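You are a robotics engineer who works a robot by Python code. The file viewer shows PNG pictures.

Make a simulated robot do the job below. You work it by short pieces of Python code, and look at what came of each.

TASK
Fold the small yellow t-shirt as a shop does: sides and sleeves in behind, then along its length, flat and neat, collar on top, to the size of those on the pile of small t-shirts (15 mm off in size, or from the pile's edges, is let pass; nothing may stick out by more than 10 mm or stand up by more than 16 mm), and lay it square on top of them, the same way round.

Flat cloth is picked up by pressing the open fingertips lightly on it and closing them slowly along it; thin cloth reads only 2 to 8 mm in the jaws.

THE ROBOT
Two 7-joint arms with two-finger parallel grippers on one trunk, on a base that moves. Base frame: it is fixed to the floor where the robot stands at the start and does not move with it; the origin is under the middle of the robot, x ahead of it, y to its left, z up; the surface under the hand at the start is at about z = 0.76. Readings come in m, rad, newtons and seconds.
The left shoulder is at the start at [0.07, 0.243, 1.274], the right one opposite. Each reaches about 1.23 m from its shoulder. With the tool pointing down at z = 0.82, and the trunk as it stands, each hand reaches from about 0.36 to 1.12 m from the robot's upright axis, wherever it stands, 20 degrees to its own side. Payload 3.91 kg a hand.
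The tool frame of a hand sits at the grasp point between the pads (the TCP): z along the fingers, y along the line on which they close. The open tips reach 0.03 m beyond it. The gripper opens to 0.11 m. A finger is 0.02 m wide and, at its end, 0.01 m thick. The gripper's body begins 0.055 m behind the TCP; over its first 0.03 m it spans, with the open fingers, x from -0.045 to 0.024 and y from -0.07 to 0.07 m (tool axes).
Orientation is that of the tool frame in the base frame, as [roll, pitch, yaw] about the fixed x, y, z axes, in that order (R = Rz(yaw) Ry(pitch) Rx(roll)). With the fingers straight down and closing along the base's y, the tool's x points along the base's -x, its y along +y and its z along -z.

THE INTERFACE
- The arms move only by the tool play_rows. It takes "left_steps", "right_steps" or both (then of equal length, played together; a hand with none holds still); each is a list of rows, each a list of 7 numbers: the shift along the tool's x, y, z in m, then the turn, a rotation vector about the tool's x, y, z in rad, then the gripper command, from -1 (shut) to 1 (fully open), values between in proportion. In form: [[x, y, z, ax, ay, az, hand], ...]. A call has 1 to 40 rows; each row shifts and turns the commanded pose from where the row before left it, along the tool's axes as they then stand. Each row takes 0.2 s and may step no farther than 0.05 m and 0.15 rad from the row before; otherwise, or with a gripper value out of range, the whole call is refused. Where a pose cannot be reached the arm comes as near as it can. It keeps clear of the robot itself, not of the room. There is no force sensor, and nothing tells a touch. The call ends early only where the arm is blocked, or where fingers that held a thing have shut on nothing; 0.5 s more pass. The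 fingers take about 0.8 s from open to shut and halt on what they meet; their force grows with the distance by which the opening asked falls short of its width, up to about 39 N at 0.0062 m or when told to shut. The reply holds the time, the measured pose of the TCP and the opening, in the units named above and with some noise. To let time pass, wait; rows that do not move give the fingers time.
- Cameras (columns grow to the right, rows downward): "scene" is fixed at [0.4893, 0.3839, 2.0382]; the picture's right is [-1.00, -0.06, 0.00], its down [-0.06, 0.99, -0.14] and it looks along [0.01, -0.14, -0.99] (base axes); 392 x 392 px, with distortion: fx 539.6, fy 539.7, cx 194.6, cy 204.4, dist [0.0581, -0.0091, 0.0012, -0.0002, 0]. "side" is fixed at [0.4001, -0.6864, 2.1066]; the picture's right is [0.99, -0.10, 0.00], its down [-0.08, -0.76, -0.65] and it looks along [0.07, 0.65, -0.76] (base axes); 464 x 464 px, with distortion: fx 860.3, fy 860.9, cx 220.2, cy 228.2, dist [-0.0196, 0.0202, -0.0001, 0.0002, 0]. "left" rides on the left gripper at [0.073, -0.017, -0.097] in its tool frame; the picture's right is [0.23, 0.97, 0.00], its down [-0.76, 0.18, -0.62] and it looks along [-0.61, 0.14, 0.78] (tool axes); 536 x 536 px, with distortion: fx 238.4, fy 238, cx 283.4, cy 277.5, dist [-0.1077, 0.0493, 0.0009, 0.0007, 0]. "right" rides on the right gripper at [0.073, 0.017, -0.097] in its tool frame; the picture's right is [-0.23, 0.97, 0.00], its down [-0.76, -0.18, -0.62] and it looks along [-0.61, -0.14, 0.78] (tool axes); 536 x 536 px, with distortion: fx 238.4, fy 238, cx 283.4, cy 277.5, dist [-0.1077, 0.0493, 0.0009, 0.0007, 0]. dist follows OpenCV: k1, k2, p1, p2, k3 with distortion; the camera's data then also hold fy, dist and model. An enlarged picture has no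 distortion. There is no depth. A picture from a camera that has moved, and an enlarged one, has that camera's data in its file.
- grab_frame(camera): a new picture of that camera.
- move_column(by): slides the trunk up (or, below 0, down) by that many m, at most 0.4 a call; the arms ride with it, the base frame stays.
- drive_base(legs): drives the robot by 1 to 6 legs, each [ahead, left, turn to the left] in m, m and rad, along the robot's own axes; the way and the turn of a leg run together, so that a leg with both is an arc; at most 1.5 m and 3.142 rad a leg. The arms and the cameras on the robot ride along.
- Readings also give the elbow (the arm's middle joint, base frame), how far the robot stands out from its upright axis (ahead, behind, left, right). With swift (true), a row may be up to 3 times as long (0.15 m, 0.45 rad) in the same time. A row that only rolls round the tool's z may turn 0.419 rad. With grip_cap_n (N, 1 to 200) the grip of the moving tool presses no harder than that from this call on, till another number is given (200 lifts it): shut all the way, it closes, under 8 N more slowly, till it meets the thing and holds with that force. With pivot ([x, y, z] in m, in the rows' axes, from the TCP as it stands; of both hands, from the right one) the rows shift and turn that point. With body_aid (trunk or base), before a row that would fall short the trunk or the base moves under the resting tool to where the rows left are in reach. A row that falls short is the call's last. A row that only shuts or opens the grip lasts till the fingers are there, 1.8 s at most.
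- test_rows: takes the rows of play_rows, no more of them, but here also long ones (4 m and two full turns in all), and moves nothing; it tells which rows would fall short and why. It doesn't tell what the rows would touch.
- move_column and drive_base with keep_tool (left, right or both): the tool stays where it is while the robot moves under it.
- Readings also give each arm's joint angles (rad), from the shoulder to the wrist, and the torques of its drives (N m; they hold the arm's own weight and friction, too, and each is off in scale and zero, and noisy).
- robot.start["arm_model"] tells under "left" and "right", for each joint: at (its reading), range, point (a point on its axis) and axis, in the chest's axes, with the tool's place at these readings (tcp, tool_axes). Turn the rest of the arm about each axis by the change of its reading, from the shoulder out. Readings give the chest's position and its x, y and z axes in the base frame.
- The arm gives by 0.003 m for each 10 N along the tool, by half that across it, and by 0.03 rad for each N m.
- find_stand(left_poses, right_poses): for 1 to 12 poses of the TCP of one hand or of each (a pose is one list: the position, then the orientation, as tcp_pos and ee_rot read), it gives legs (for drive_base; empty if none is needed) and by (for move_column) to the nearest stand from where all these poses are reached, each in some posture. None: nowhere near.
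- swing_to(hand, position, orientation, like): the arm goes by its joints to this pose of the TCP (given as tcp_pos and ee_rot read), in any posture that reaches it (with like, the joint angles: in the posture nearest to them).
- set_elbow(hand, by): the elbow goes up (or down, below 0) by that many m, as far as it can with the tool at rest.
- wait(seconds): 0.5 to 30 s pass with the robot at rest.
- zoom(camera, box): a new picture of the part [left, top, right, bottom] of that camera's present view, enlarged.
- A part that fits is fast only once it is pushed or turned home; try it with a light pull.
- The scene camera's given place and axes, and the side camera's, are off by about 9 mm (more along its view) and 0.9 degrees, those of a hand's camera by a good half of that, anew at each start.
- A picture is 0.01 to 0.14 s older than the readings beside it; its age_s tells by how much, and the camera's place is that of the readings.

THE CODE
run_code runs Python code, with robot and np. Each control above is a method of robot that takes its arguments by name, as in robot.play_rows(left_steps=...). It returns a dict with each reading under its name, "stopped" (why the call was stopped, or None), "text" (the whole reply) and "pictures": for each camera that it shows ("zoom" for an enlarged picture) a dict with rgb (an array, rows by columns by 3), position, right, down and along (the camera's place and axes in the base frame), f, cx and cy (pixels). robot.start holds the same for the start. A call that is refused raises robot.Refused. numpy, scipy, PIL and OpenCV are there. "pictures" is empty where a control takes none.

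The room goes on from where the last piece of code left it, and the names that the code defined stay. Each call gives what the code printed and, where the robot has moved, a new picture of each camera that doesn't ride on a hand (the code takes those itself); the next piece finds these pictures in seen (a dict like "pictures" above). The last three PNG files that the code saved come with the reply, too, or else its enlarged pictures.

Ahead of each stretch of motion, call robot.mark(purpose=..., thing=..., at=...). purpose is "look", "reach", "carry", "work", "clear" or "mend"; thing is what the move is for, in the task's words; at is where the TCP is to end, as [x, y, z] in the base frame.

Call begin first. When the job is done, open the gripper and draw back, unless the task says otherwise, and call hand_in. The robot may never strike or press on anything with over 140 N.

Request:
begin()

```text
The code runs in /workdir/runs/start0.
t: 0.0
left_tcp_pos: [0.412, 0.4906, 1.1007]
left_ee_rot: [-3.142, 0.0, 3.14]
left_grip_width: 0.11
left_joint angles: [2.267, -0.33, 2.117, 2.473, -1.819, -0.913, -1.878]
left_joint torques: [49.33, 0.74, -7.33, -4.85, -0.06, 0.21, -0.04]
left_elbow: [0.483, 0.098, 1.594]
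right_tcp_pos: [0.7359, 0.0745, 1.0718]
right_ee_rot: [3.142, 0.0, 3.142]
right_grip_width: 0.11
right_joint angles: [1.438, 0.368, -1.417, 1.745, 1.457, -1.691, 1.36]
right_joint torques: [54.07, -1.06, 16.6, 3.16, -0.06, 0.37, -0.03]
right_elbow: [0.584, -0.403, 1.212]
trunk travel left (down, up): [-0.719, 0.221]
robot x, y, heading: [0.0003, -0.0013, -0.0]
stands out: [0.79, 0.27, 0.56, 0.48]
chest position: [0.0124, 0.0002, 1.2737]
chest axes: [[1.0, -0.0001, -0.0097], [0.0001, 1.0, -0.0002], [0.0097, 0.0002, 1.0]]
at 0 s; pictures: scene, side
```

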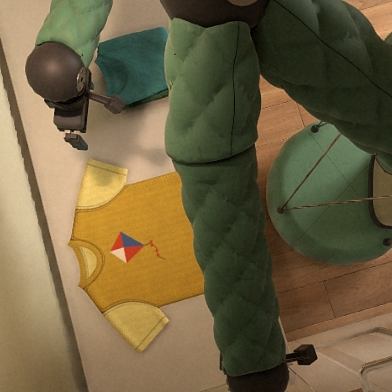

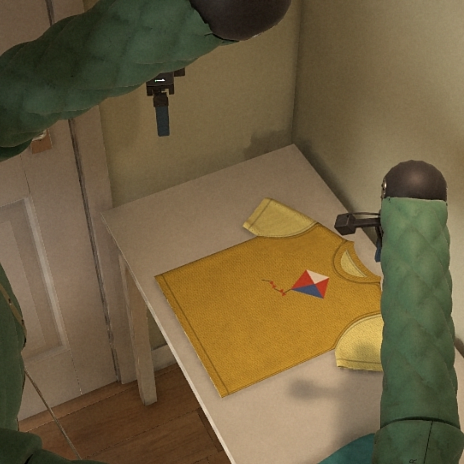

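```python
from PIL import Image
import json
print(robot.start.keys())
print(json.dumps(robot.start['arm_model'],default=str))
def save(p,name,s=1):
    im=Image.fromarray(p['rgb'])
    if s!=1: im=im.resize((int(im.width*s),int(im.height*s)),Image.LANCZOS)
    im.save(name)
P0={}
for c in ['scene','side','left','right']:
    r=robot.grab_frame(camera=c); P0[c]=r['pictures'][c]
    print(c,{k:v for k,v in P0[c].items() if k!='rgb'})
save(P0['left'],'l.png',1.8);save(P0['right'],'r.png',1.8);save(P0['scene'],'s.png',2.5)
```

```text
dict_keys(['stopped', 'text', 't', 'left_tcp_pos', 'left_ee_rot', 'left_grip_width', 'left_joint angles', 'left_joint torques', 'left_elbow', 'right_tcp_pos', 'right_ee_rot', 'right_grip_width', 'right_joint angles', 'right_joint torques', 'right_elbow', 'trunk travel left (down, up)', 'robot x, y, heading', 'stands out', 'chest position', 'chest axes', 'pictures', 'arm_model'])
{"left": {"at": [2.26631, -0.32934, 2.11708, 2.47366, -1.81793, -0.91351, -1.87745], "range": [[-1.15192, 2.96706], [-0.40143, 2.56563], [-2.56563, 2.56563], [0.03491, 2.51327], [-2.86234, 2.86234], [-2.00713, 2.00713], [-3.00197, 3.00197]], "point": [[0.0576, 0.1557, 0.0014], [0.0576, 0.2423, 0.0014], [0.1745, 0.1898, 0.1009], [0.4675, 0.0974, 0.3251], [0.4638, 0.2341, 0.2345], [0.3868, 0.4903, 0.0256], [0.3879, 0.4903, -0.0294]], "axis": [[0.0, -1.0, -0.0002], [-0.6483, -0.0001, 0.7614], [-0.7205, 0.3234, -0.6134], [-0.426, 0.4915, 0.7596], [0.2268, -0.7547, 0.6156], [0.9535, 0.301, 0.0178], [-0.0188, 0.0003, 0.9998]], "slides": [false, false, false, false, false, false, false], "tcp": [0.3904, 0.4902, -0.1644], "tool_axes": [[-0.9998, 0.0009, -0.0188], [0.0009, 1.0, -0.0003], [0.0188, -0.0003, -0.9998]]}, "right": {"at": [1.4385, 0.36844, -1.41791, 1.74463, 1.45752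, -1.6921, 1.35926], "range": [[-1.15192, 2.96706], [-0.40143, 2.56563], [-2.56563, 2.56563], [0.03491, 2.51327], [-2.86234, 2.86234], [-2.00713, 2.00713], [-3.00197, 3.00197]], "point": [[0.0576, -0.1561, 0.0013], [0.0576, -0.2427, 0.0013], [0.2078, -0.3011, -0.0172], [0.5721, -0.4032, -0.0565], [0.6413, -0.2555, -0.0398], [0.7113, 0.0739, 0.0029], [0.7123, 0.074, -0.0521]], "axis": [[0.0, -1.0, -0.0002], [-0.1223, 0.0002, -0.9925], [0.9259, -0.3601, -0.1142], [0.0665, -0.1423, 0.9876], [0.2062, 0.9704, 0.1259], [0.9775, -0.2101, 0.0185], [0.0191, 0.001, -0.9998]], "slides": [false, false, false, false, false, false, false], "tcp": [0.7149, 0.0741, -0.1871], "tool_axes": [[-0.9998, 0.0001, -0.0191], [0.0001, 1.0, 0.001], [0.0191, 0.001, -0.9998]]}}
scene {'position': array([0.4893, 0.3839, 2.0382]), 'right': array([-0.998 , -0.0633,  0.    ]), 'down': array([-0.0626,  0.9879, -0.1419]), 'along': array([ 0.009 , -0.1416, -0.9899]), 'f': 539.6, 'cx': 194.6, 'cy': 204.4, 'fy': 539.7, 'dist': array([ 0.0581, -0.0091,  0.0012, -0.0002,  0.    ]), 'model': 'radial', 'age_s': 0.049}
side {'position': array([ 0.4001, -0.6864,  2.1066]), 'right': array([ 0.9949, -0.1013,  0.    ]), 'down': array([-0.0771, -0.7568, -0.6491]), 'along': array([ 0.0658,  0.6458, -0.7607]), 'f': 860.3, 'cx': 220.2, 'cy': 228.2, 'fy': 860.9, 'dist': array([-0.0196,  0.0202, -0.0001,  0.0002,  0.    ]), 'model': 'radial', 'age_s': 0.053}
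left {'position': array([0.3392, 0.4744, 1.1983]), 'right': array([-2.281e-01,  9.737e-01, -6.000e-04]), 'down': array([0.762 , 0.1789, 0.6224]), 'along': array([ 0.6062,  0.1415, -0.7827]), 'f': 238.4, 'cx': 283.4, 'cy': 277.5, 'fy': 238.0, 'dist': array([-0.1077,  0.0493,  0.0009,  0.0007,  0.    ]), 'model': 'radial', 'age_s': 0.05}
right {'position': array([0.6635, 0.092 , 1.1695]), 'right': array([2.257e-01, 9.742e-01, 4.000e-04]), 'down': array([ 0.7623, -0.1769,  0.6226]), 'along': array([ 0.6066, -0.1402, -0.7826]), 'f': 238.4, 'cx': 283.4, 'cy': 277.5, 'fy': 238.0, 'dist': array([-0.1077,  0.0493,  0.0009,  0.0007,  0.    ]), 'model': 'radial', 'age_s': 0.049}
at 0 s; pictures: l.png, r.png, s.png
```

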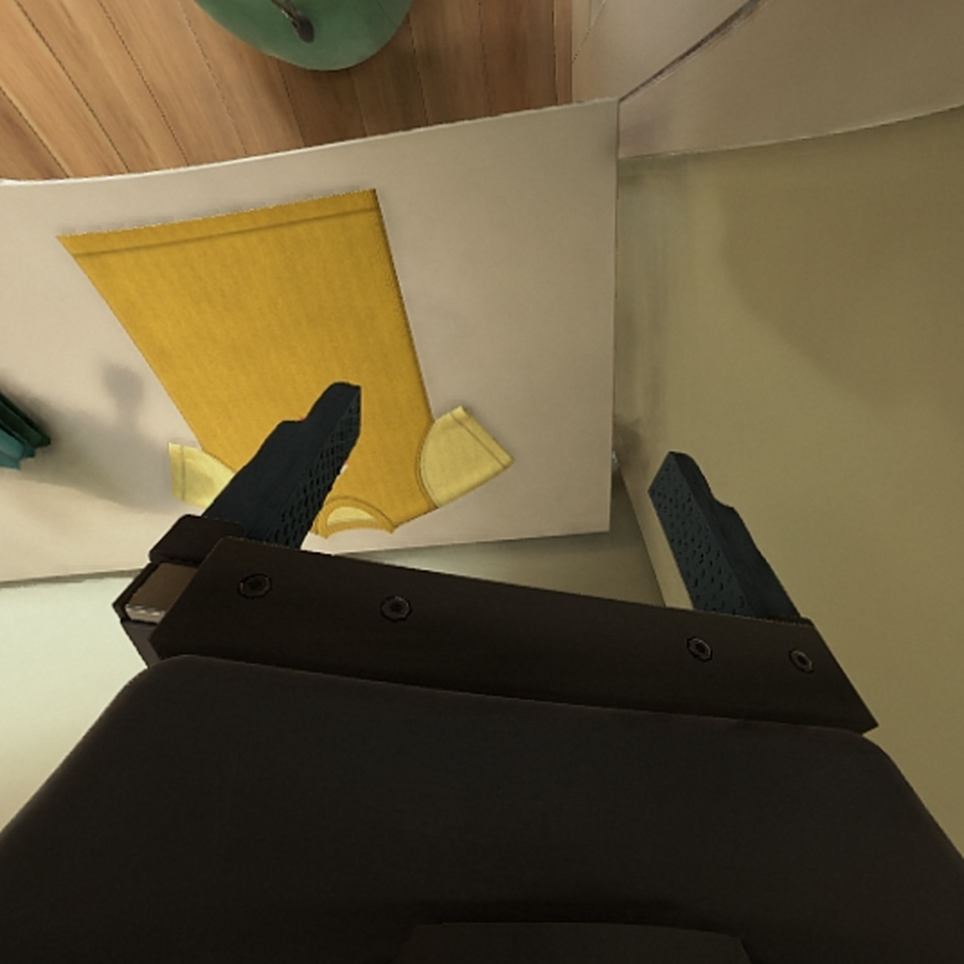

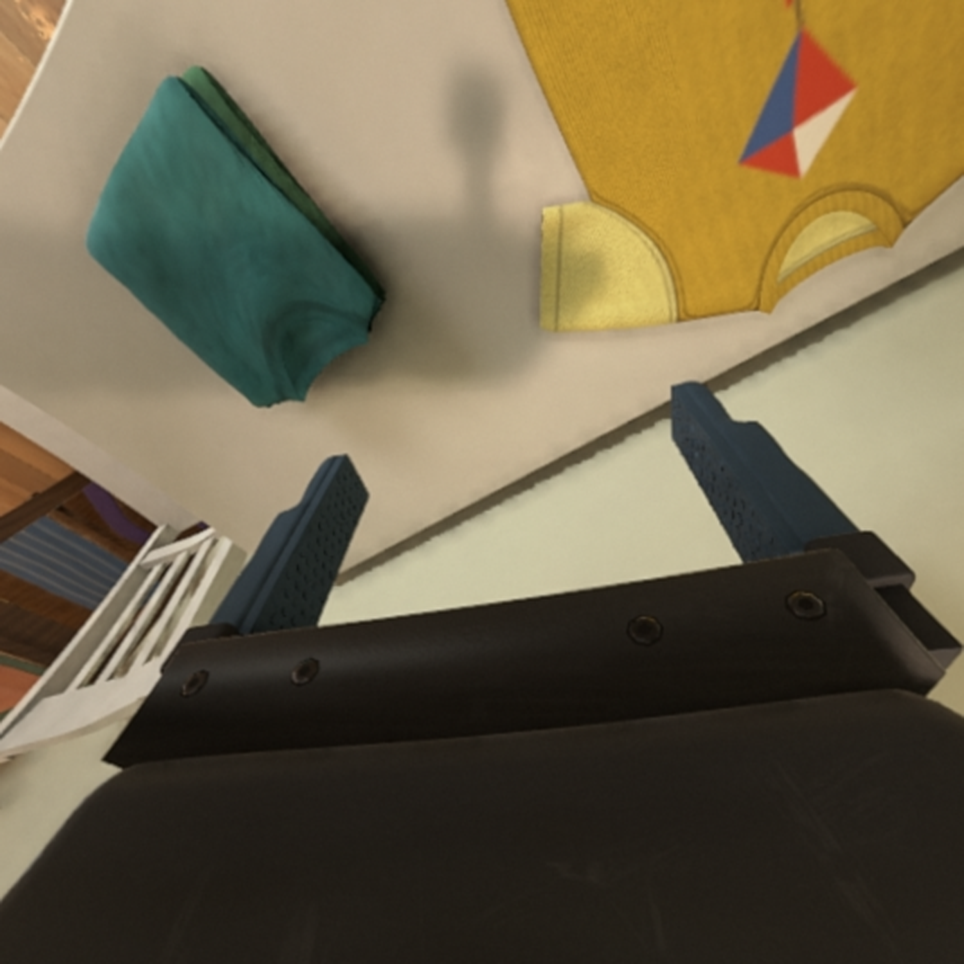

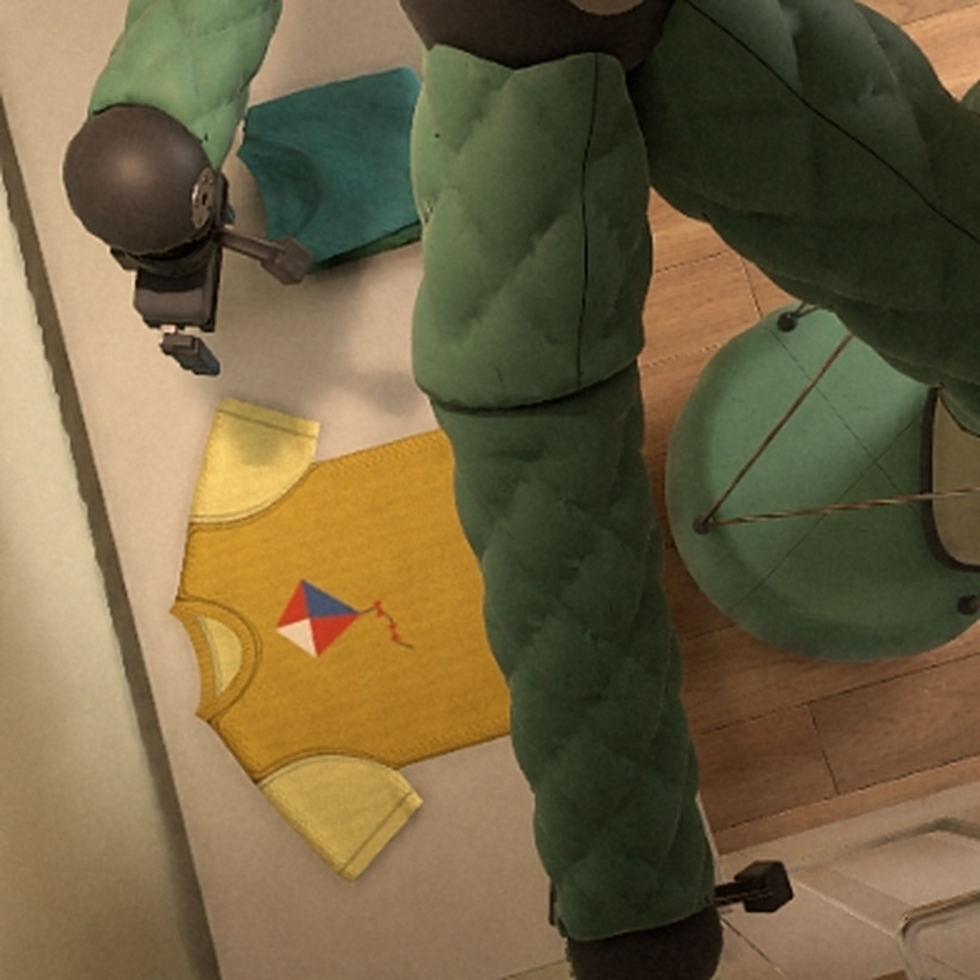

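```python
import cv2
from scipy.spatial.transform import Rotation as Rot
def camR(p): return np.array([p['right'],p['down'],p['along']],float)
def Kd(p):
    K=np.array([[p['f'],0,p['cx']],[0,p.get('fy',p['f']),p['cy']],[0,0,1.]])
    d=np.array(p['dist'],float) if 'dist' in p and p['dist'] is not None else np.zeros(5)
    return K,d
def proj(p,X):
    X=np.asarray(X,float); sh=X.shape[:-1]
    Y=(X.reshape(-1,3)-p['position'])@camR(p).T
    K,d=Kd(p)
    z=np.where(Y[:,2]>1e-3,Y[:,2],np.nan)
    x=Y[:,0]/z;y=Y[:,1]/z;r2=x*x+y*y
    k=1+d[0]*r2+d[1]*r2**2+d[4]*r2**3
    xd=x*k+2*d[2]*x*y+d[3]*(r2+2*x*x); yd=y*k+d[2]*(r2+2*y*y)+2*d[3]*x*y
    return np.stack([K[0,0]*xd+K[0,2],K[1,1]*yd+K[1,2]],-1).reshape(sh+(2,))
def ray(p,uv):
    K,d=Kd(p)
    n=cv2.undistortPointsIter(np.array(uv,float).reshape(-1,1,2),K,d,None,None,(3,100,1e-9)).reshape(-1,2)
    v=np.c_[n,np.ones(len(n))]@camR(p)
    return v/np.linalg.norm(v,axis=1,keepdims=True)
def onz(p,uv,z):
    v=ray(p,uv); t=(z-p['position'][2])/v[:,2]
    return p['position']+v*t[:,None]
def tri(ps,uvs):
    A=np.zeros((3,3));b=np.zeros(3);L=[]
    for p,uv in zip(ps,uvs):
        v=ray(p,uv)[0];M=np.eye(3)-np.outer(v,v);A+=M;b+=M@p['position'];L.append((M,p['position']))
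    X=np.linalg.solve(A,b)
    return X,[np.linalg.norm(M@(X-c)) for M,c in L]
def ortho(p,z,xr=(0.2,1.0),yr=(-0.35,0.8),res=0.001,grid=0.05):
    # up = +x, left = +y
    xs=np.arange(xr[1],xr[0],-res);ys=np.arange(yr[1],yr[0],-res)
    X,Y=np.meshgrid(xs,ys,indexing='ij')
    uv=np.nan_to_num(proj(p,np.stack([X,Y,np.full_like(X,z)],-1)),nan=-10).astype(np.float32)
    im=cv2.remap(p['rgb'],uv[...,0],uv[...,1],cv2.INTER_CUBIC)
    if grid:
        o=im.copy()
        for x in np.arange(np.ceil(xr[0]/grid)*grid,xr[1],grid):
            r=int(round((xr[1]-x)/res));cv2.line(o,(0,r),(im.shape[1],r),(255,255,255),1);cv2.putText(im,'%.2f'%x,(2,r-2),0,0.4,(0,0,255),1);cv2.putText(o,'%.2f'%x,(2,r-2),0,0.4,(0,0,255),1)
        for y in np.arange(np.ceil(yr[0]/grid)*grid,yr[1],grid):
            c=int(round((yr[1]-y)/res));cv2.line(o,(c,0),(c,im.shape[0]),(255,255,255),1);cv2.putText(im,'%.2f'%y,(c+2,12),0,0.4,(0,0,255),1);cv2.putText(o,'%.2f'%y,(c+2,12),0,0.4,(0,0,255),1)
        im=cv2.addWeighted(im,0.75,o,0.25,0)
    return im
for c,n in [('left','l'),('right','r'),('side','s')]:
    Image.fromarray(ortho(P0[c],0.76)).save(n+'.png')
```

```text
at 0 s; pictures: l.png, r.png, s.png
```

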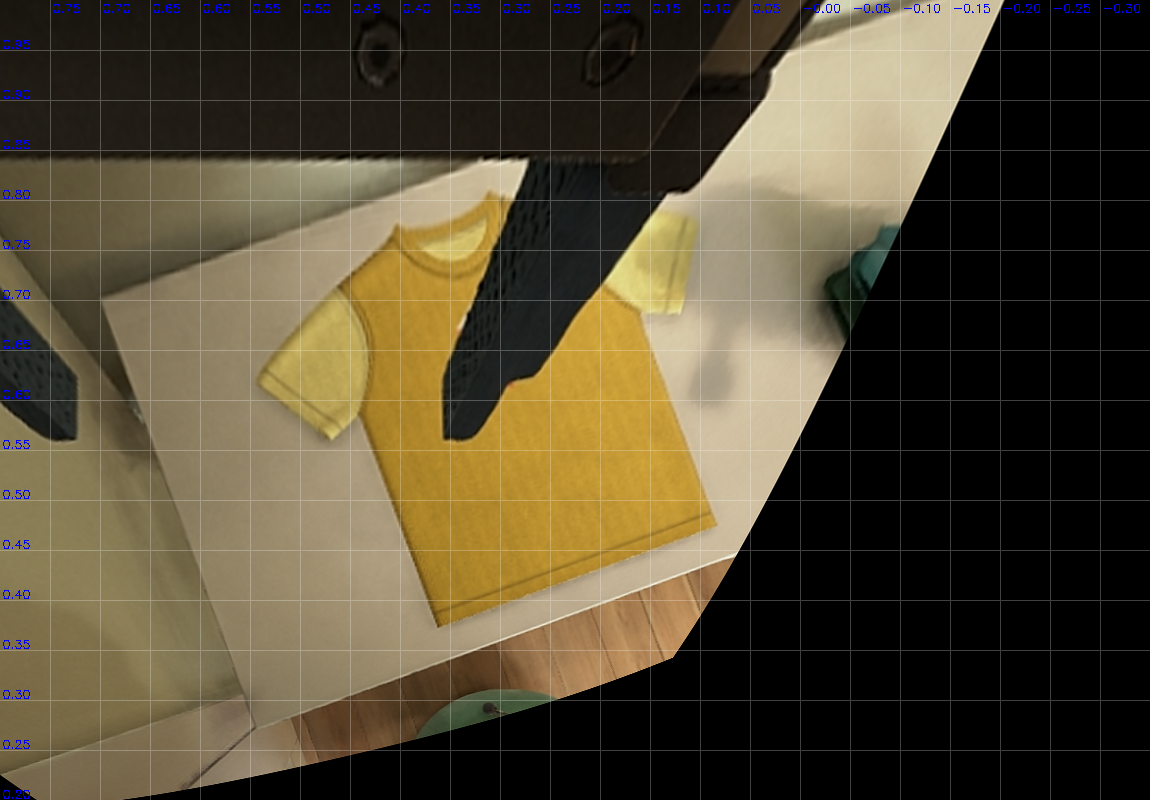

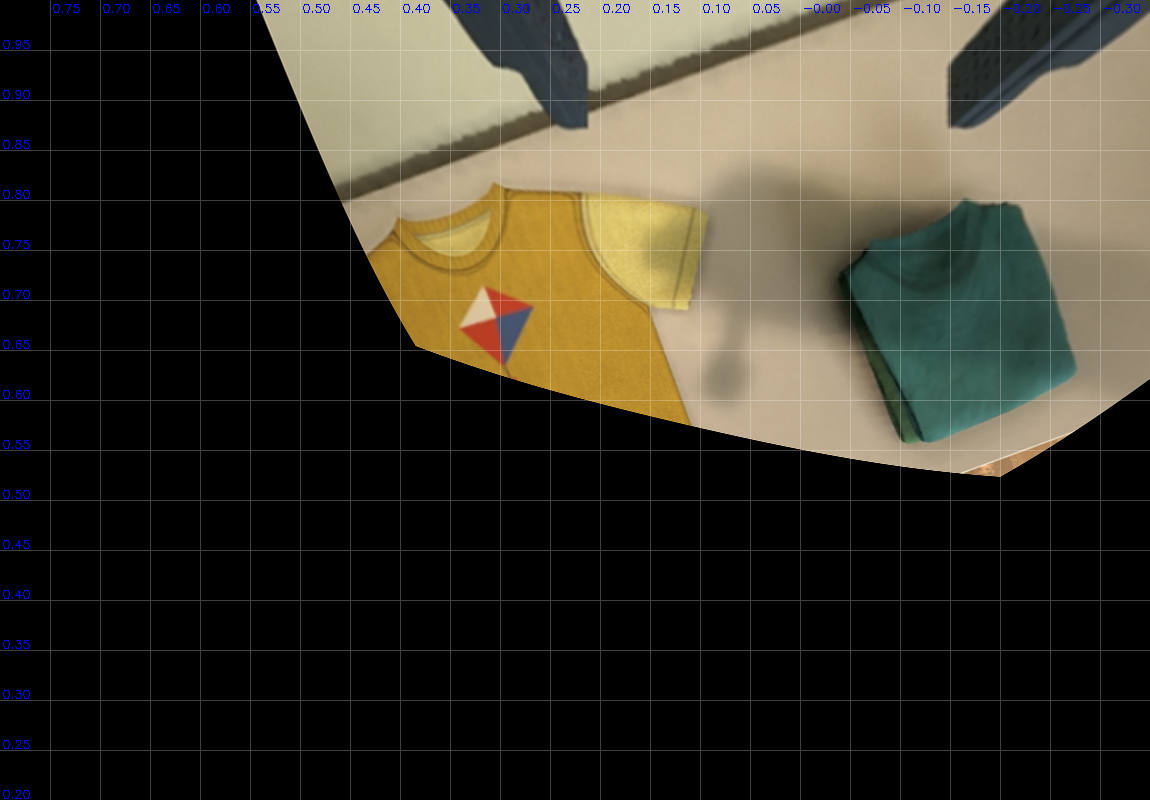

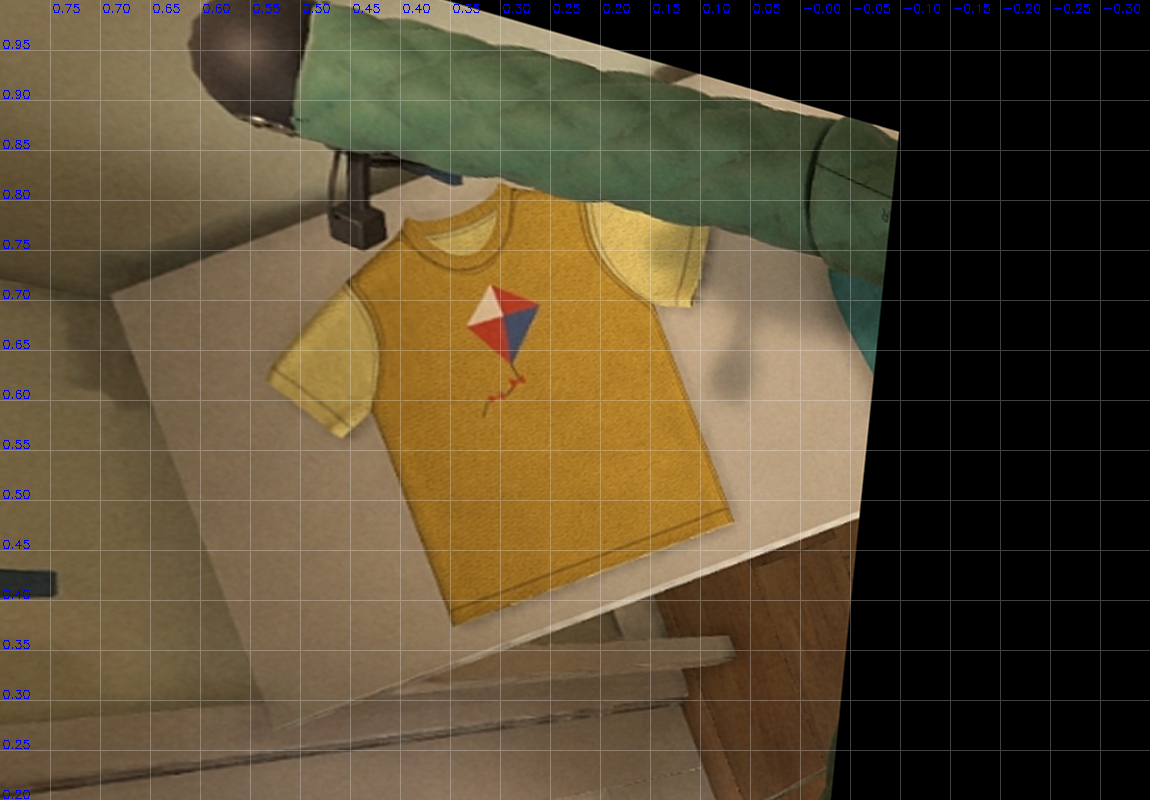

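```python
z1=robot.zoom(camera='right',box=[30,25,240,235])['pictures']['zoom']
z2=robot.zoom(camera='scene',box=[80,10,190,120])['pictures']['zoom']
z3=robot.zoom(camera='left',box=[0,190,90,280])['pictures']['zoom']
for z in (z1,z2,z3): print(z['rgb'].shape,{k:v for k,v in z.items() if k!='rgb'})
save(z1,'a.png',2);save(z2,'b.png',2);save(z3,'c.png',1.5)
```

```text
(536, 536, 3) {'position': array([0.6635, 0.092 , 1.1695]), 'right': array([2.257e-01, 9.742e-01, 4.000e-04]), 'down': array([ 0.7623, -0.1769,  0.6226]), 'along': array([ 0.6066, -0.1402, -0.7826]), 'f': 565.2, 'cx': 638.9, 'cy': 637.5, 'age_s': 0.049}
(392, 392, 3) {'position': array([0.4893, 0.3839, 2.0382]), 'right': array([-0.998 , -0.0633,  0.    ]), 'down': array([-0.0626,  0.9879, -0.1419]), 'along': array([ 0.009 , -0.1416, -0.9899]), 'f': 1928.9, 'cx': 408.0, 'cy': 691.6, 'age_s': 0.049}
(536, 536, 3) {'position': array([0.3392, 0.4744, 1.1983]), 'right': array([-2.281e-01,  9.737e-01, -6.000e-04]), 'down': array([0.762 , 0.1789, 0.6224]), 'along': array([ 0.6062,  0.1415, -0.7827]), 'f': 1332.2, 'cx': 1672.6, 'cy': 522.1, 'age_s': 0.05}
at 0 s; pictures: a.png, b.png, c.png
```

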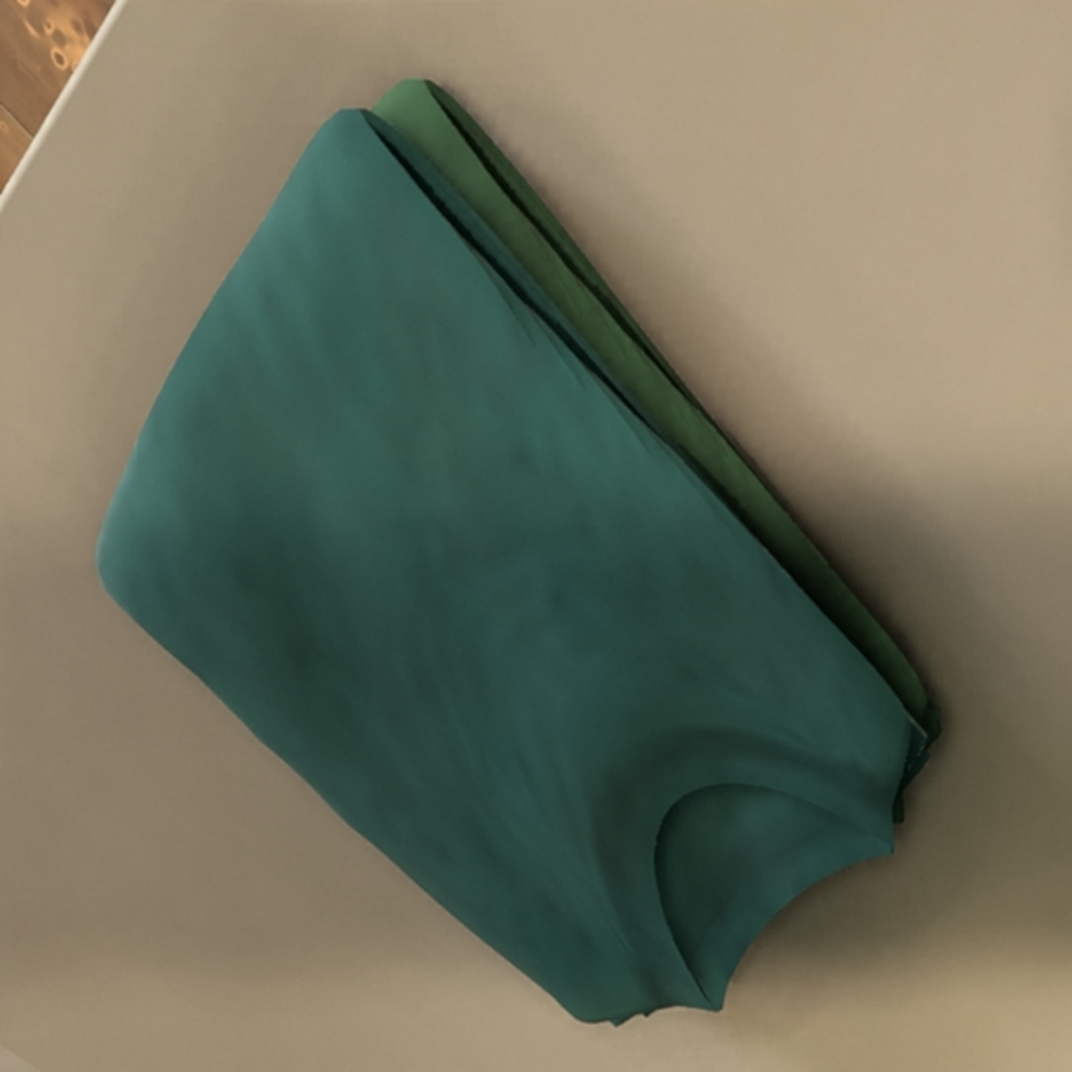

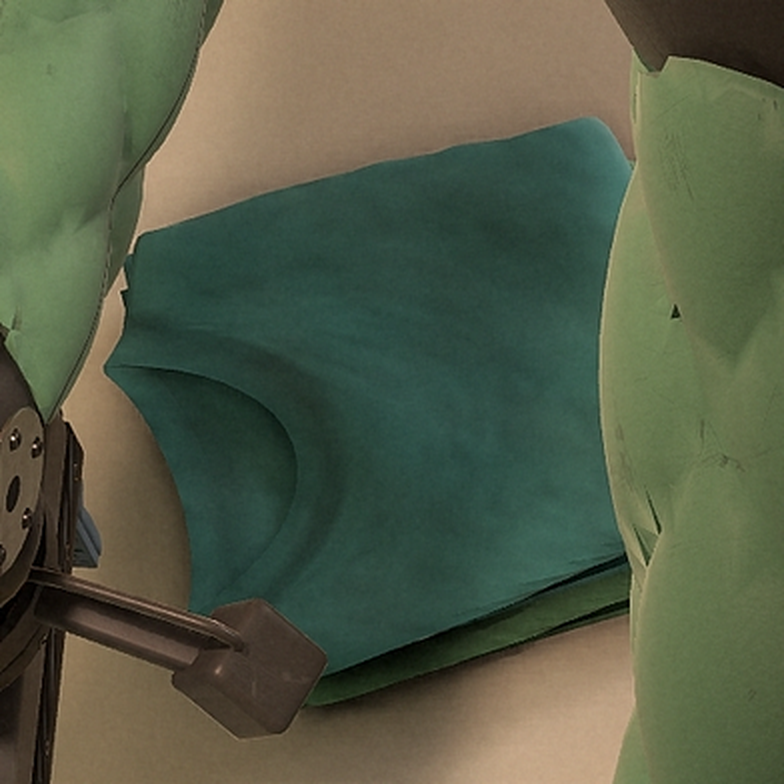

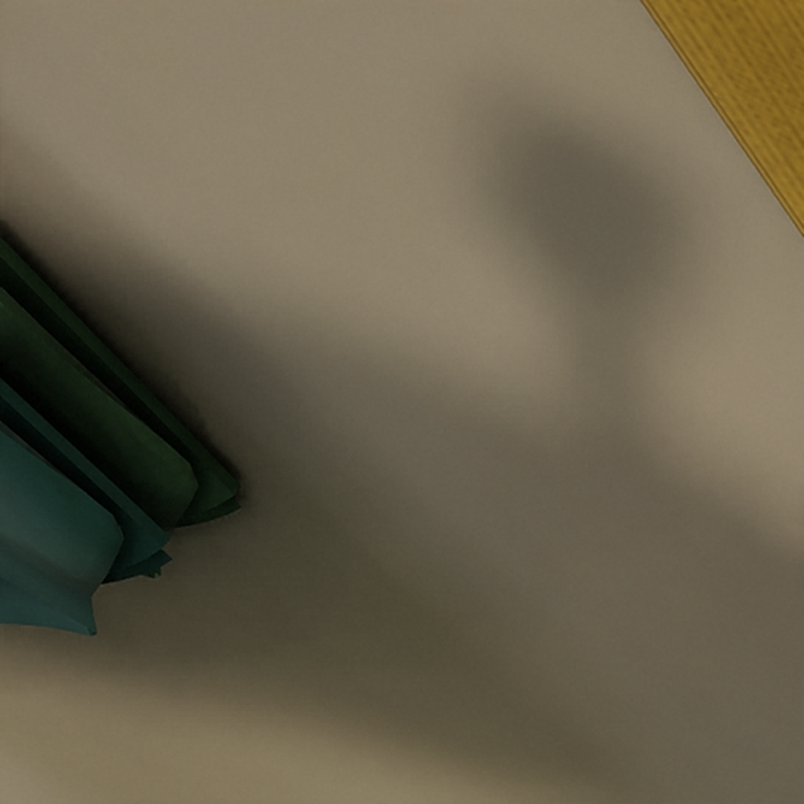

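```python
Z={}
Z['side']=robot.zoom(camera='side',box=[145,170,395,420])['pictures']['zoom']
Z['left']=robot.zoom(camera='left',box=[20,60,300,340])['pictures']['zoom']
Z['right']=robot.zoom(camera='right',box=[280,0,536,256])['pictures']['zoom']
Z['scene']=robot.zoom(camera='scene',box=[40,150,250,360])['pictures']['zoom']
save(Z['side'],'a.png',2);save(Z['left'],'b.png',2);save(Z['right'],'c.png',2)
```

```text
at 0 s; pictures: a.png, b.png, c.png
```

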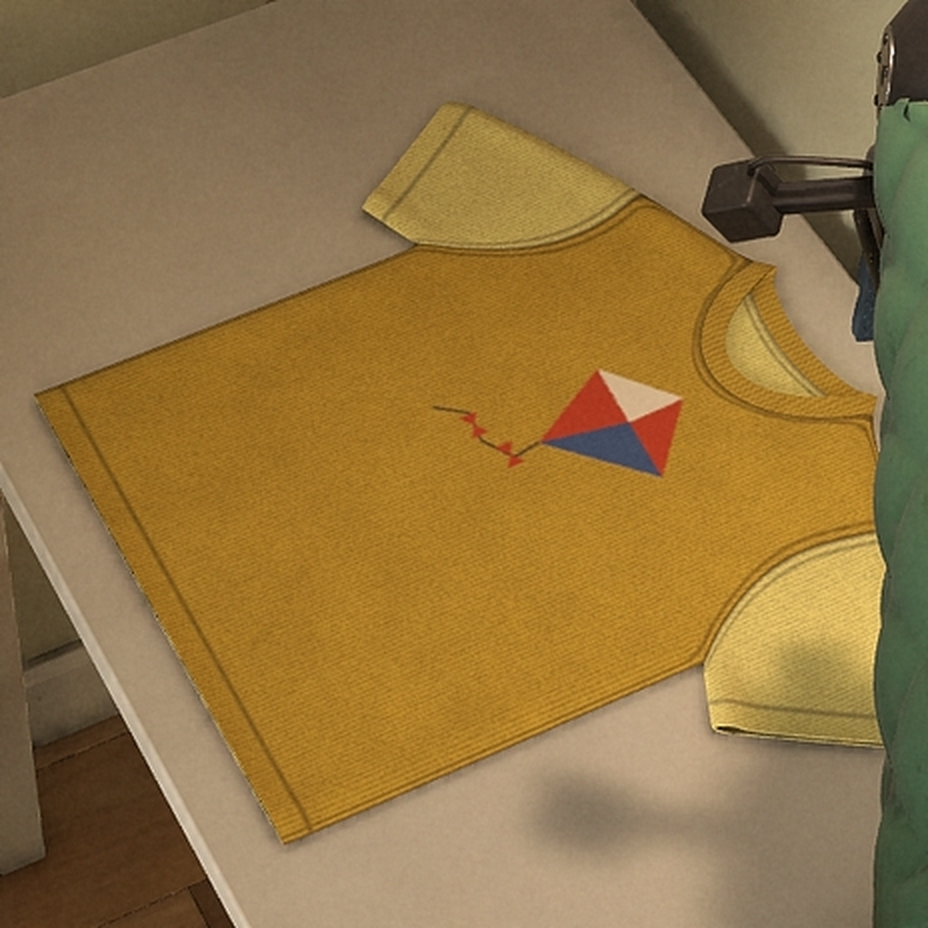

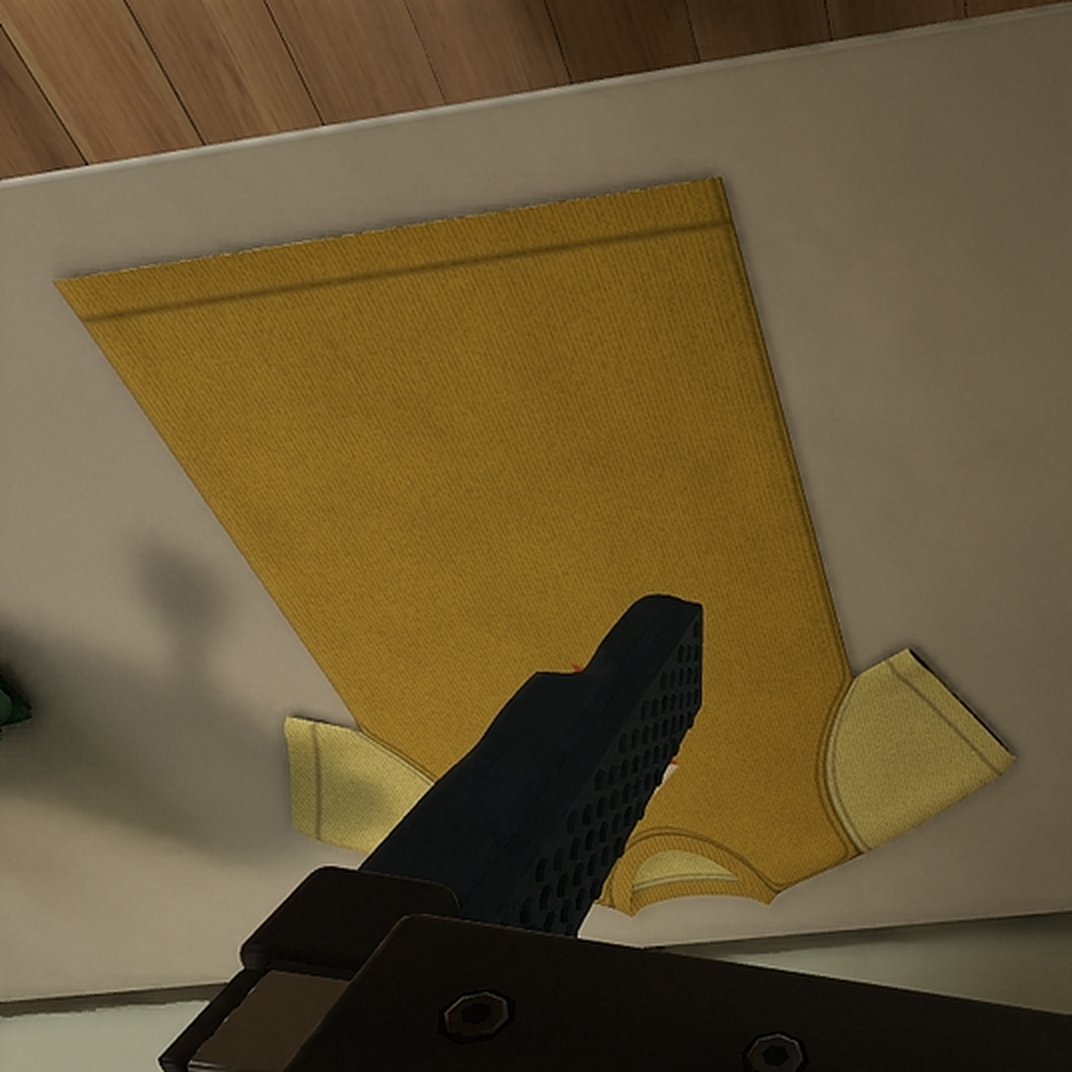

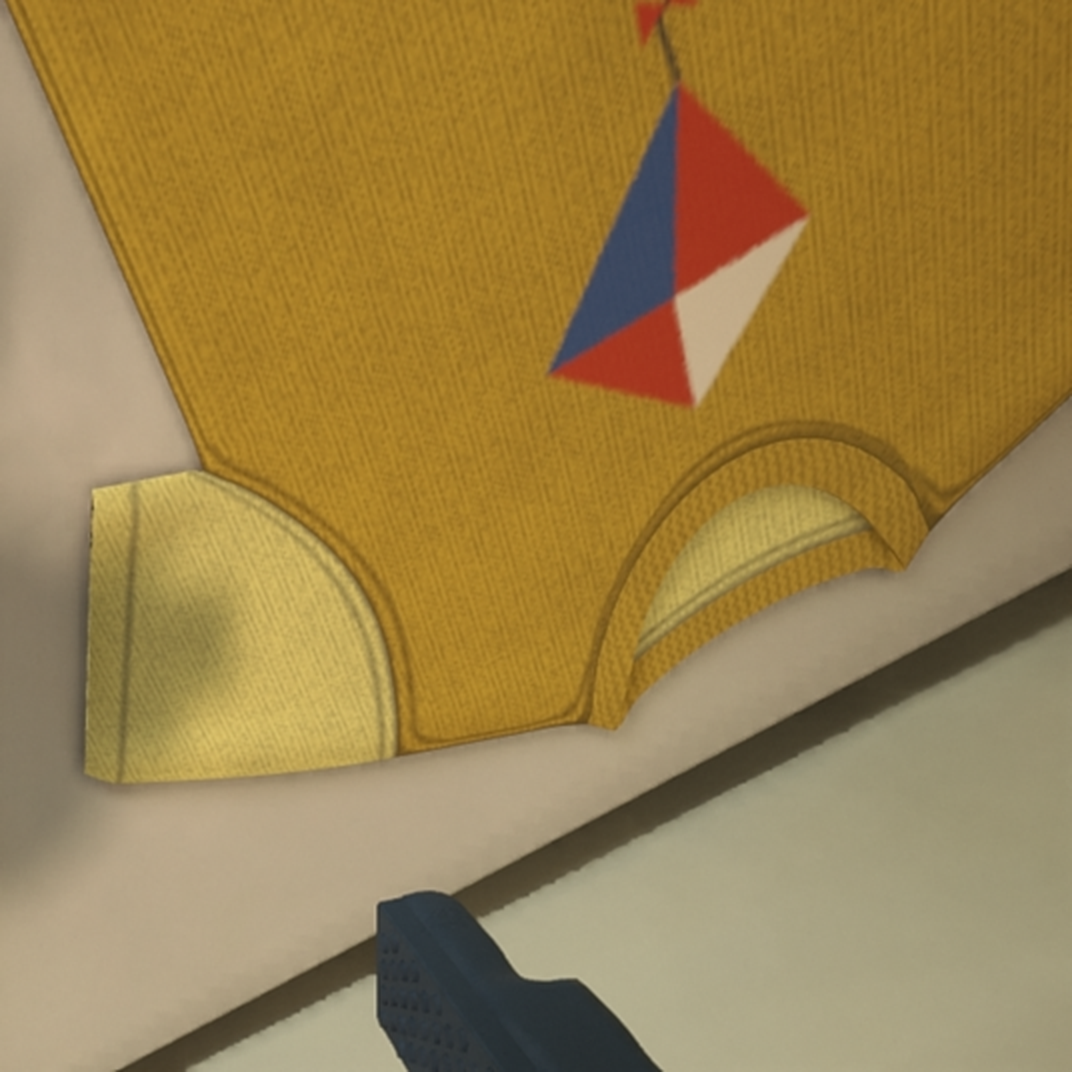

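```python
save(Z['scene'],'a.png',2.5)
z=robot.zoom(camera='right',box=[0,150,300,450])['pictures']['zoom']; save(z,'b.png',2)
z=robot.zoom(camera='left',box=[200,0,536,336])['pictures']['zoom']; save(z,'c.png',2)
```

```text
at 0 s; pictures: a.png, b.png, c.png
```

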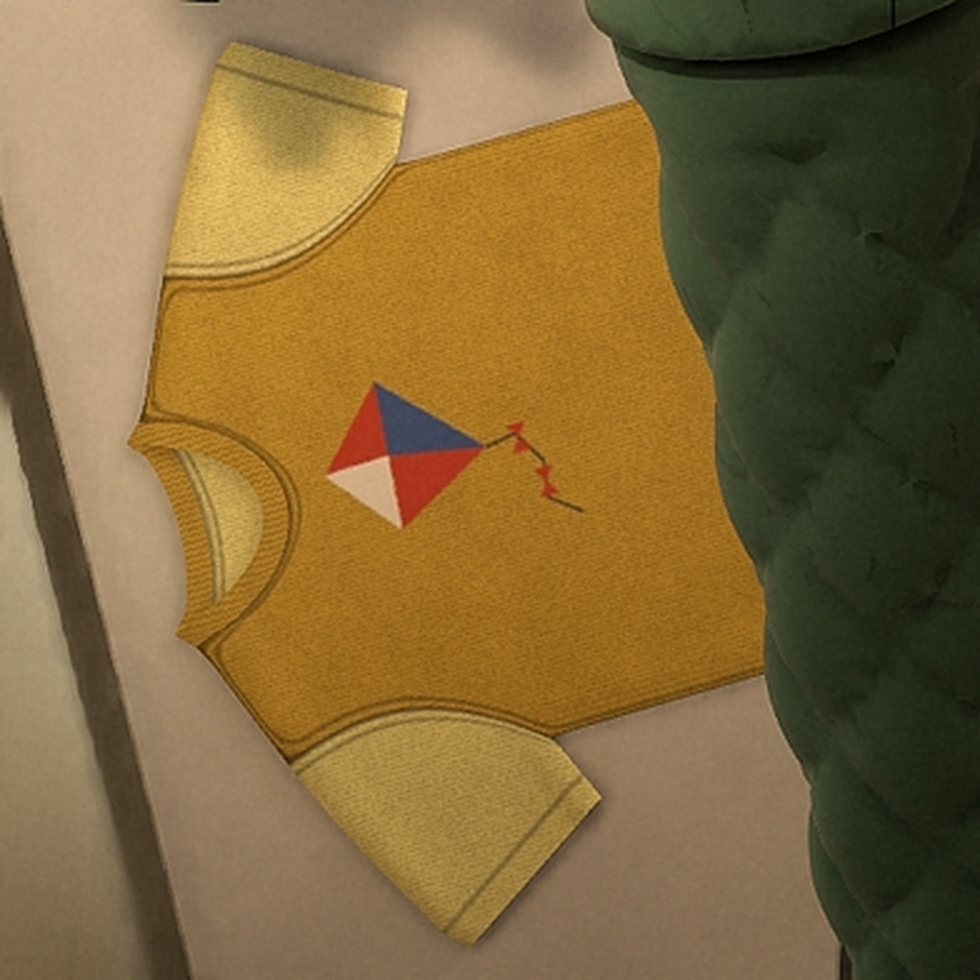

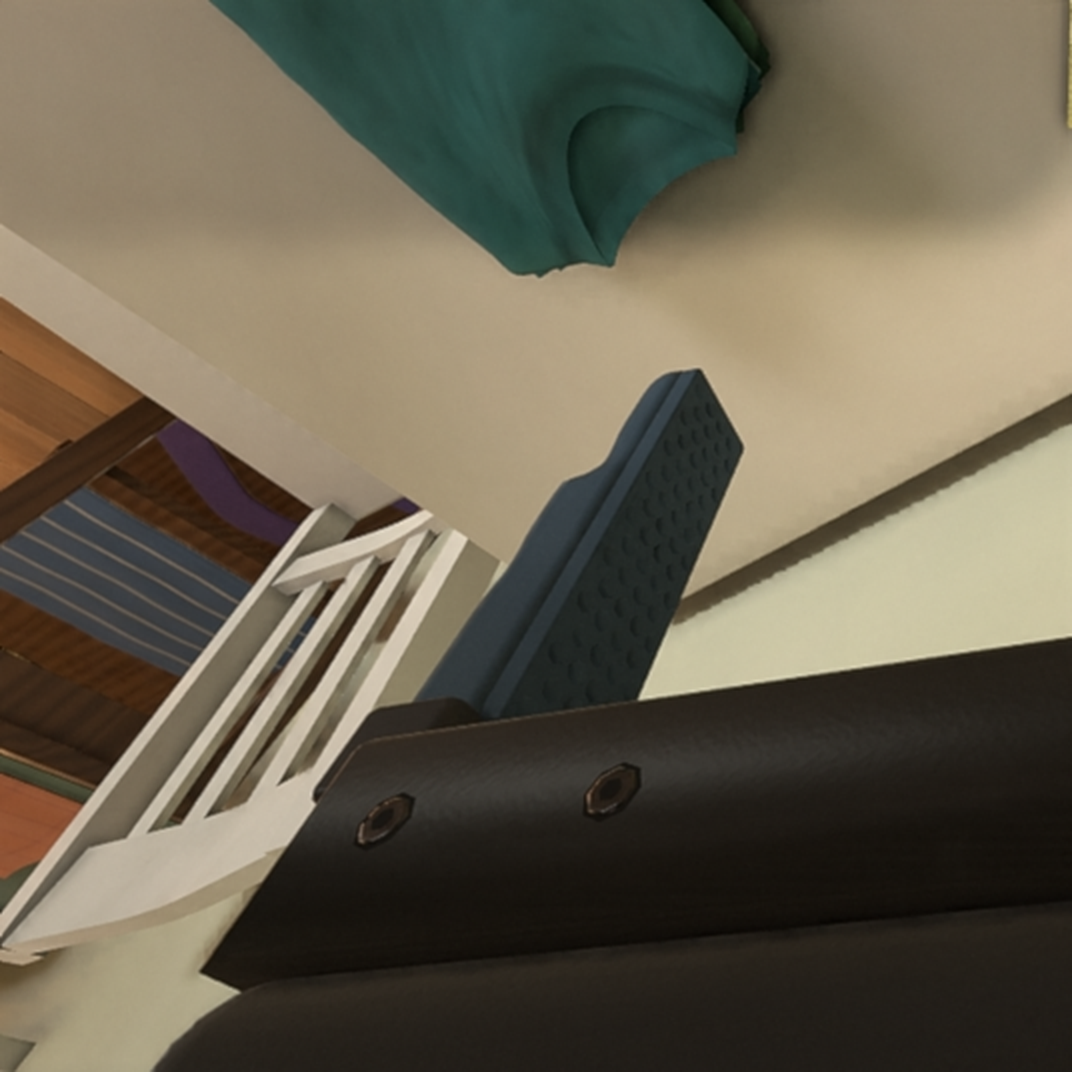

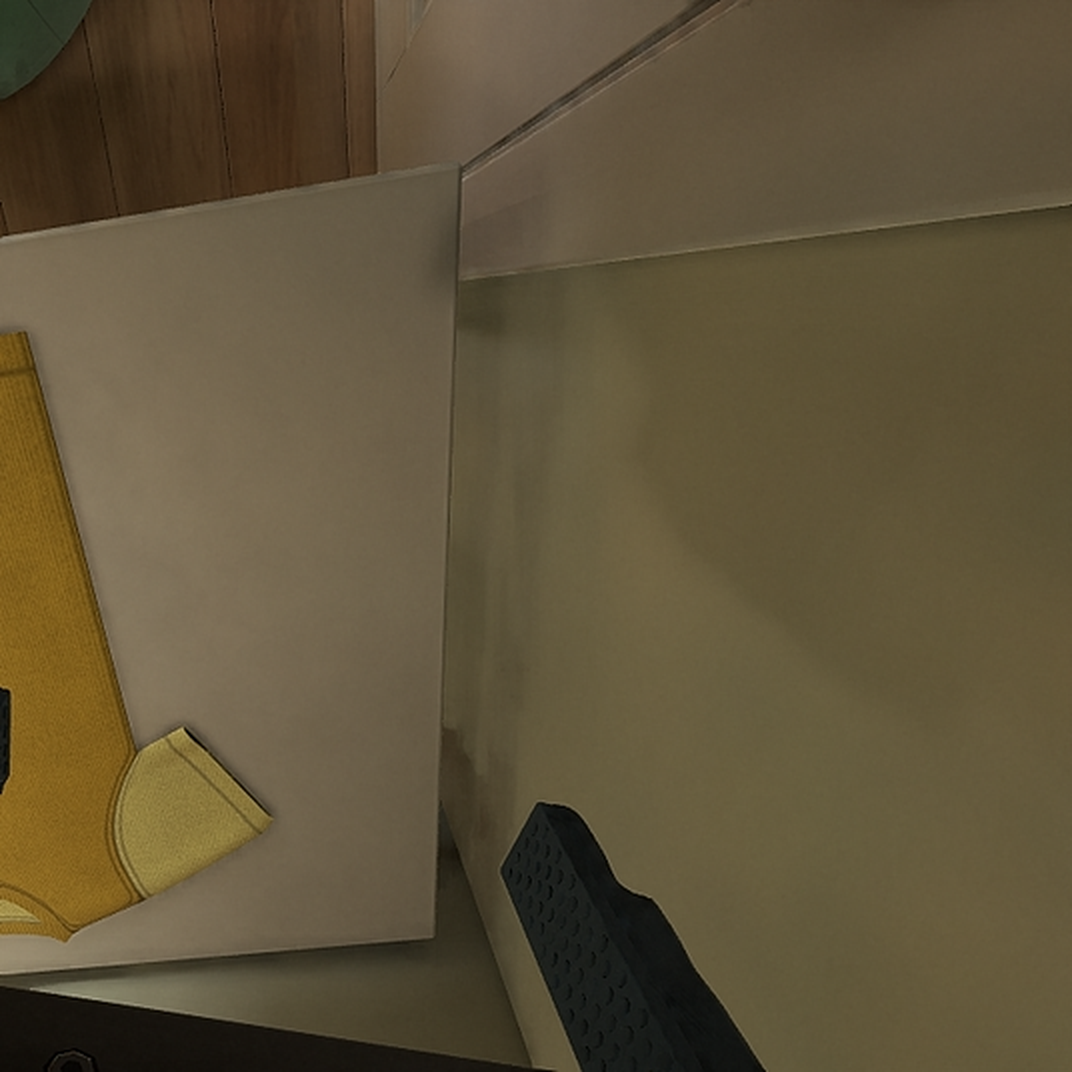

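```python
from scipy.optimize import least_squares
def px(x,y,s): return ((x+.5)/s-.5,(y+.5)/s-.5)
obs=[] # (name, cam, picture, uv)
def add(name,**k):
    for c,xy in k.items():
        s=2.5 if c=='scene' else 2
        obs.append((name,c,Z[c],px(*xy,s)))
add('hemL',side=(35,395),left=(720,177))
add('hemR',side=(282,843),left=(54,280))
add('pitL',side=(416,245),left=(852,680),scene=(556,738))
add('pitR',side=(704,662),left=(360,728),right=(203,470),scene=(396,166))
add('cuffLlo',side=(362,209),left=(908,649),scene=(601,797))
add('cuffLup',side=(447,102),left=(1015,758),scene=(472,945))
add('cuffRlo',side=(712,730),left=(286,717),right=(92,490),scene=(407,90))
add('cuffRup',right=(85,773),left=(295,829),scene=(232,43))
add('shL',side=(641,194),left=(863,853),scene=(293,768))
add('shR',right=(399,756),scene=(164,276))
add('colL',side=(775,268),left=(773,904),right=(906,569),scene=(177,635))
add('colR',left=(633,916),right=(617,729),scene=(128,443))
add('kT',side=(541,442),right=(679,82),scene=(485,447))
add('kU',side=(682,399),right=(695,408),scene=(327,473))
add('kL',side=(599,370),right=(809,214),scene=(402,528))
add('kR',side=(662,476),right=(548,374),scene=(375,382))
obs+= [('pColR','right',z1,px(721,1010,2)),('pColR','scene',z2,px(104,369,2)),('pColL','right',z1,px(893,852,2)),('pColL','left',z3,px(95,634,1.5))]
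cams=['scene','side','left','right']
def corr(p,d):
    q=dict(p); R=camR(p)
    U,_,Vt=np.linalg.svd(R);R=U@Vt
    q['position']=np.array(p['position'])+R.T@d[:3]
    R2=Rot.from_rotvec(d[3:]).as_matrix()@R
    q['right'],q['down'],q['along']=R2
    return q
def BA(obs,flat,extra=None):
    names=sorted(set(o[0] for o in obs))
    X0=np.array([onz([o for o in obs if o[0]==n][0][2],[o for o in obs if o[0]==n][0][3],0.765)[0] for n in names])
    def f(x):
        D=x[:24].reshape(4,6);X=x[25:].reshape(-1,3);r=[]
        for n,c,p,uv in obs:
            q=corr(p,D[cams.index(c)]);r+=list((proj(q,X[names.index(n)])-uv)/0.8)
        for i,c in enumerate(cams):
            s=1 if i<2 else .55
            r+=list(D[i,:3]/(np.array([.005,.005,.008])*s))+list(D[i,3:]/(0.009*s))
        for n in names:
            if n in flat: r.append((X[names.index(n),2]-x[24])/0.0012)
        r.append((x[24]-0.765)/0.01)
        return np.array(r)
    s=least_squares(f,np.r_[np.zeros(24),0.765,X0.ravel()],loss='soft_l1')
    cov=np.linalg.inv(s.jac.T@s.jac)
    print('cost',s.cost,'z',s.x[24],'+-',cov[24,24]**.5)
    return dict(zip(cams,s.x[:24].reshape(4,6))),dict(zip(names,s.x[25:].reshape(-1,3)))
flat=[o[0] for o in obs if not o[0].startswith('pCol') and not o[0].startswith('cuff')]
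CD,LM=BA(obs,flat)
np.set_printoptions(precision=4,suppress=True,linewidth=150)
for k in CD:print(k,CD[k])
hd=LM['hemL']-LM['hemR']; ang=np.arctan2(-hd[0],hd[1]);print('hem ang',np.degrees(ang))
ax=(LM['colL']+LM['colR']-LM['hemL']-LM['hemR'])/2;print('axis',np.degrees(np.arctan2(ax[1],ax[0])))
TH=np.radians(20)
RT=Rot.from_euler('z',TH).as_matrix()
def T(X): return np.asarray(X)@RT
def B(U): return np.asarray(U)@RT.T
for k in LM:print(k,LM[k],T(LM[k]))
```

```text
cost 17.563466839629648 z 0.76181349485966 +- 0.004743046540973947
scene [-0.0019 -0.0012 -0.0075 -0.0089  0.0142  0.0049]
side [ 0.0004 -0.0006  0.0004 -0.0048  0.0015 -0.0074]
left [-0.0017  0.0004 -0.0058  0.004   0.0032  0.0023]
right [ 0.0018 -0.0023  0.0027 -0.0019  0.0016 -0.0019]
hem ang 19.95842617203003
axis 20.111809397061002
colL [0.7822 0.4018 0.7607] [0.8724 0.1101 0.7607]
colR [0.8166 0.307  0.7611] [0.8724 0.0091 0.7611]
cuffLlo [0.5621 0.466  0.7638] [0.6876 0.2456 0.7638]
cuffLup [0.6202 0.5417 0.7629] [0.7681 0.2969 0.7629]
cuffRlo [0.6904 0.1143 0.7636] [ 0.6879 -0.1288  0.7636]
cuffRup [0.7841 0.0946 0.7623] [ 0.7691 -0.1793  0.7623]
hemL [0.3729 0.3579 0.7613] [0.4728 0.2088 0.7613]
hemR [0.4753 0.076  0.7615] [ 0.4726 -0.0912  0.7615]
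kL [0.6729 0.3402 0.7623] [0.7486 0.0895 0.7623]
kR [0.6941 0.267  0.7621] [0.7435 0.0135 0.7621]
kT [0.6348 0.2962 0.7622] [0.6978 0.0613 0.7622]
kU [0.7143 0.3156 0.7624] [0.7792 0.0523 0.7624]
pColL [ 0.7531 -0.0565  0.7899] [ 0.6883 -0.3106  0.7899]
pColR [ 0.7917 -0.1432  0.7857] [ 0.695  -0.4054  0.7857]
pitL [0.5883 0.4381 0.7622] [0.7026 0.2105 0.7622]
pitR [0.6936 0.1533 0.7617] [ 0.7042 -0.0932  0.7617]
shL [0.7179 0.4614 0.7619] [0.8324 0.188  0.7619]
shR [0.8069 0.2208 0.7621] [ 0.8338 -0.0685  0.7621]
at 0 s; pictures: none, as the robot has not moved
```

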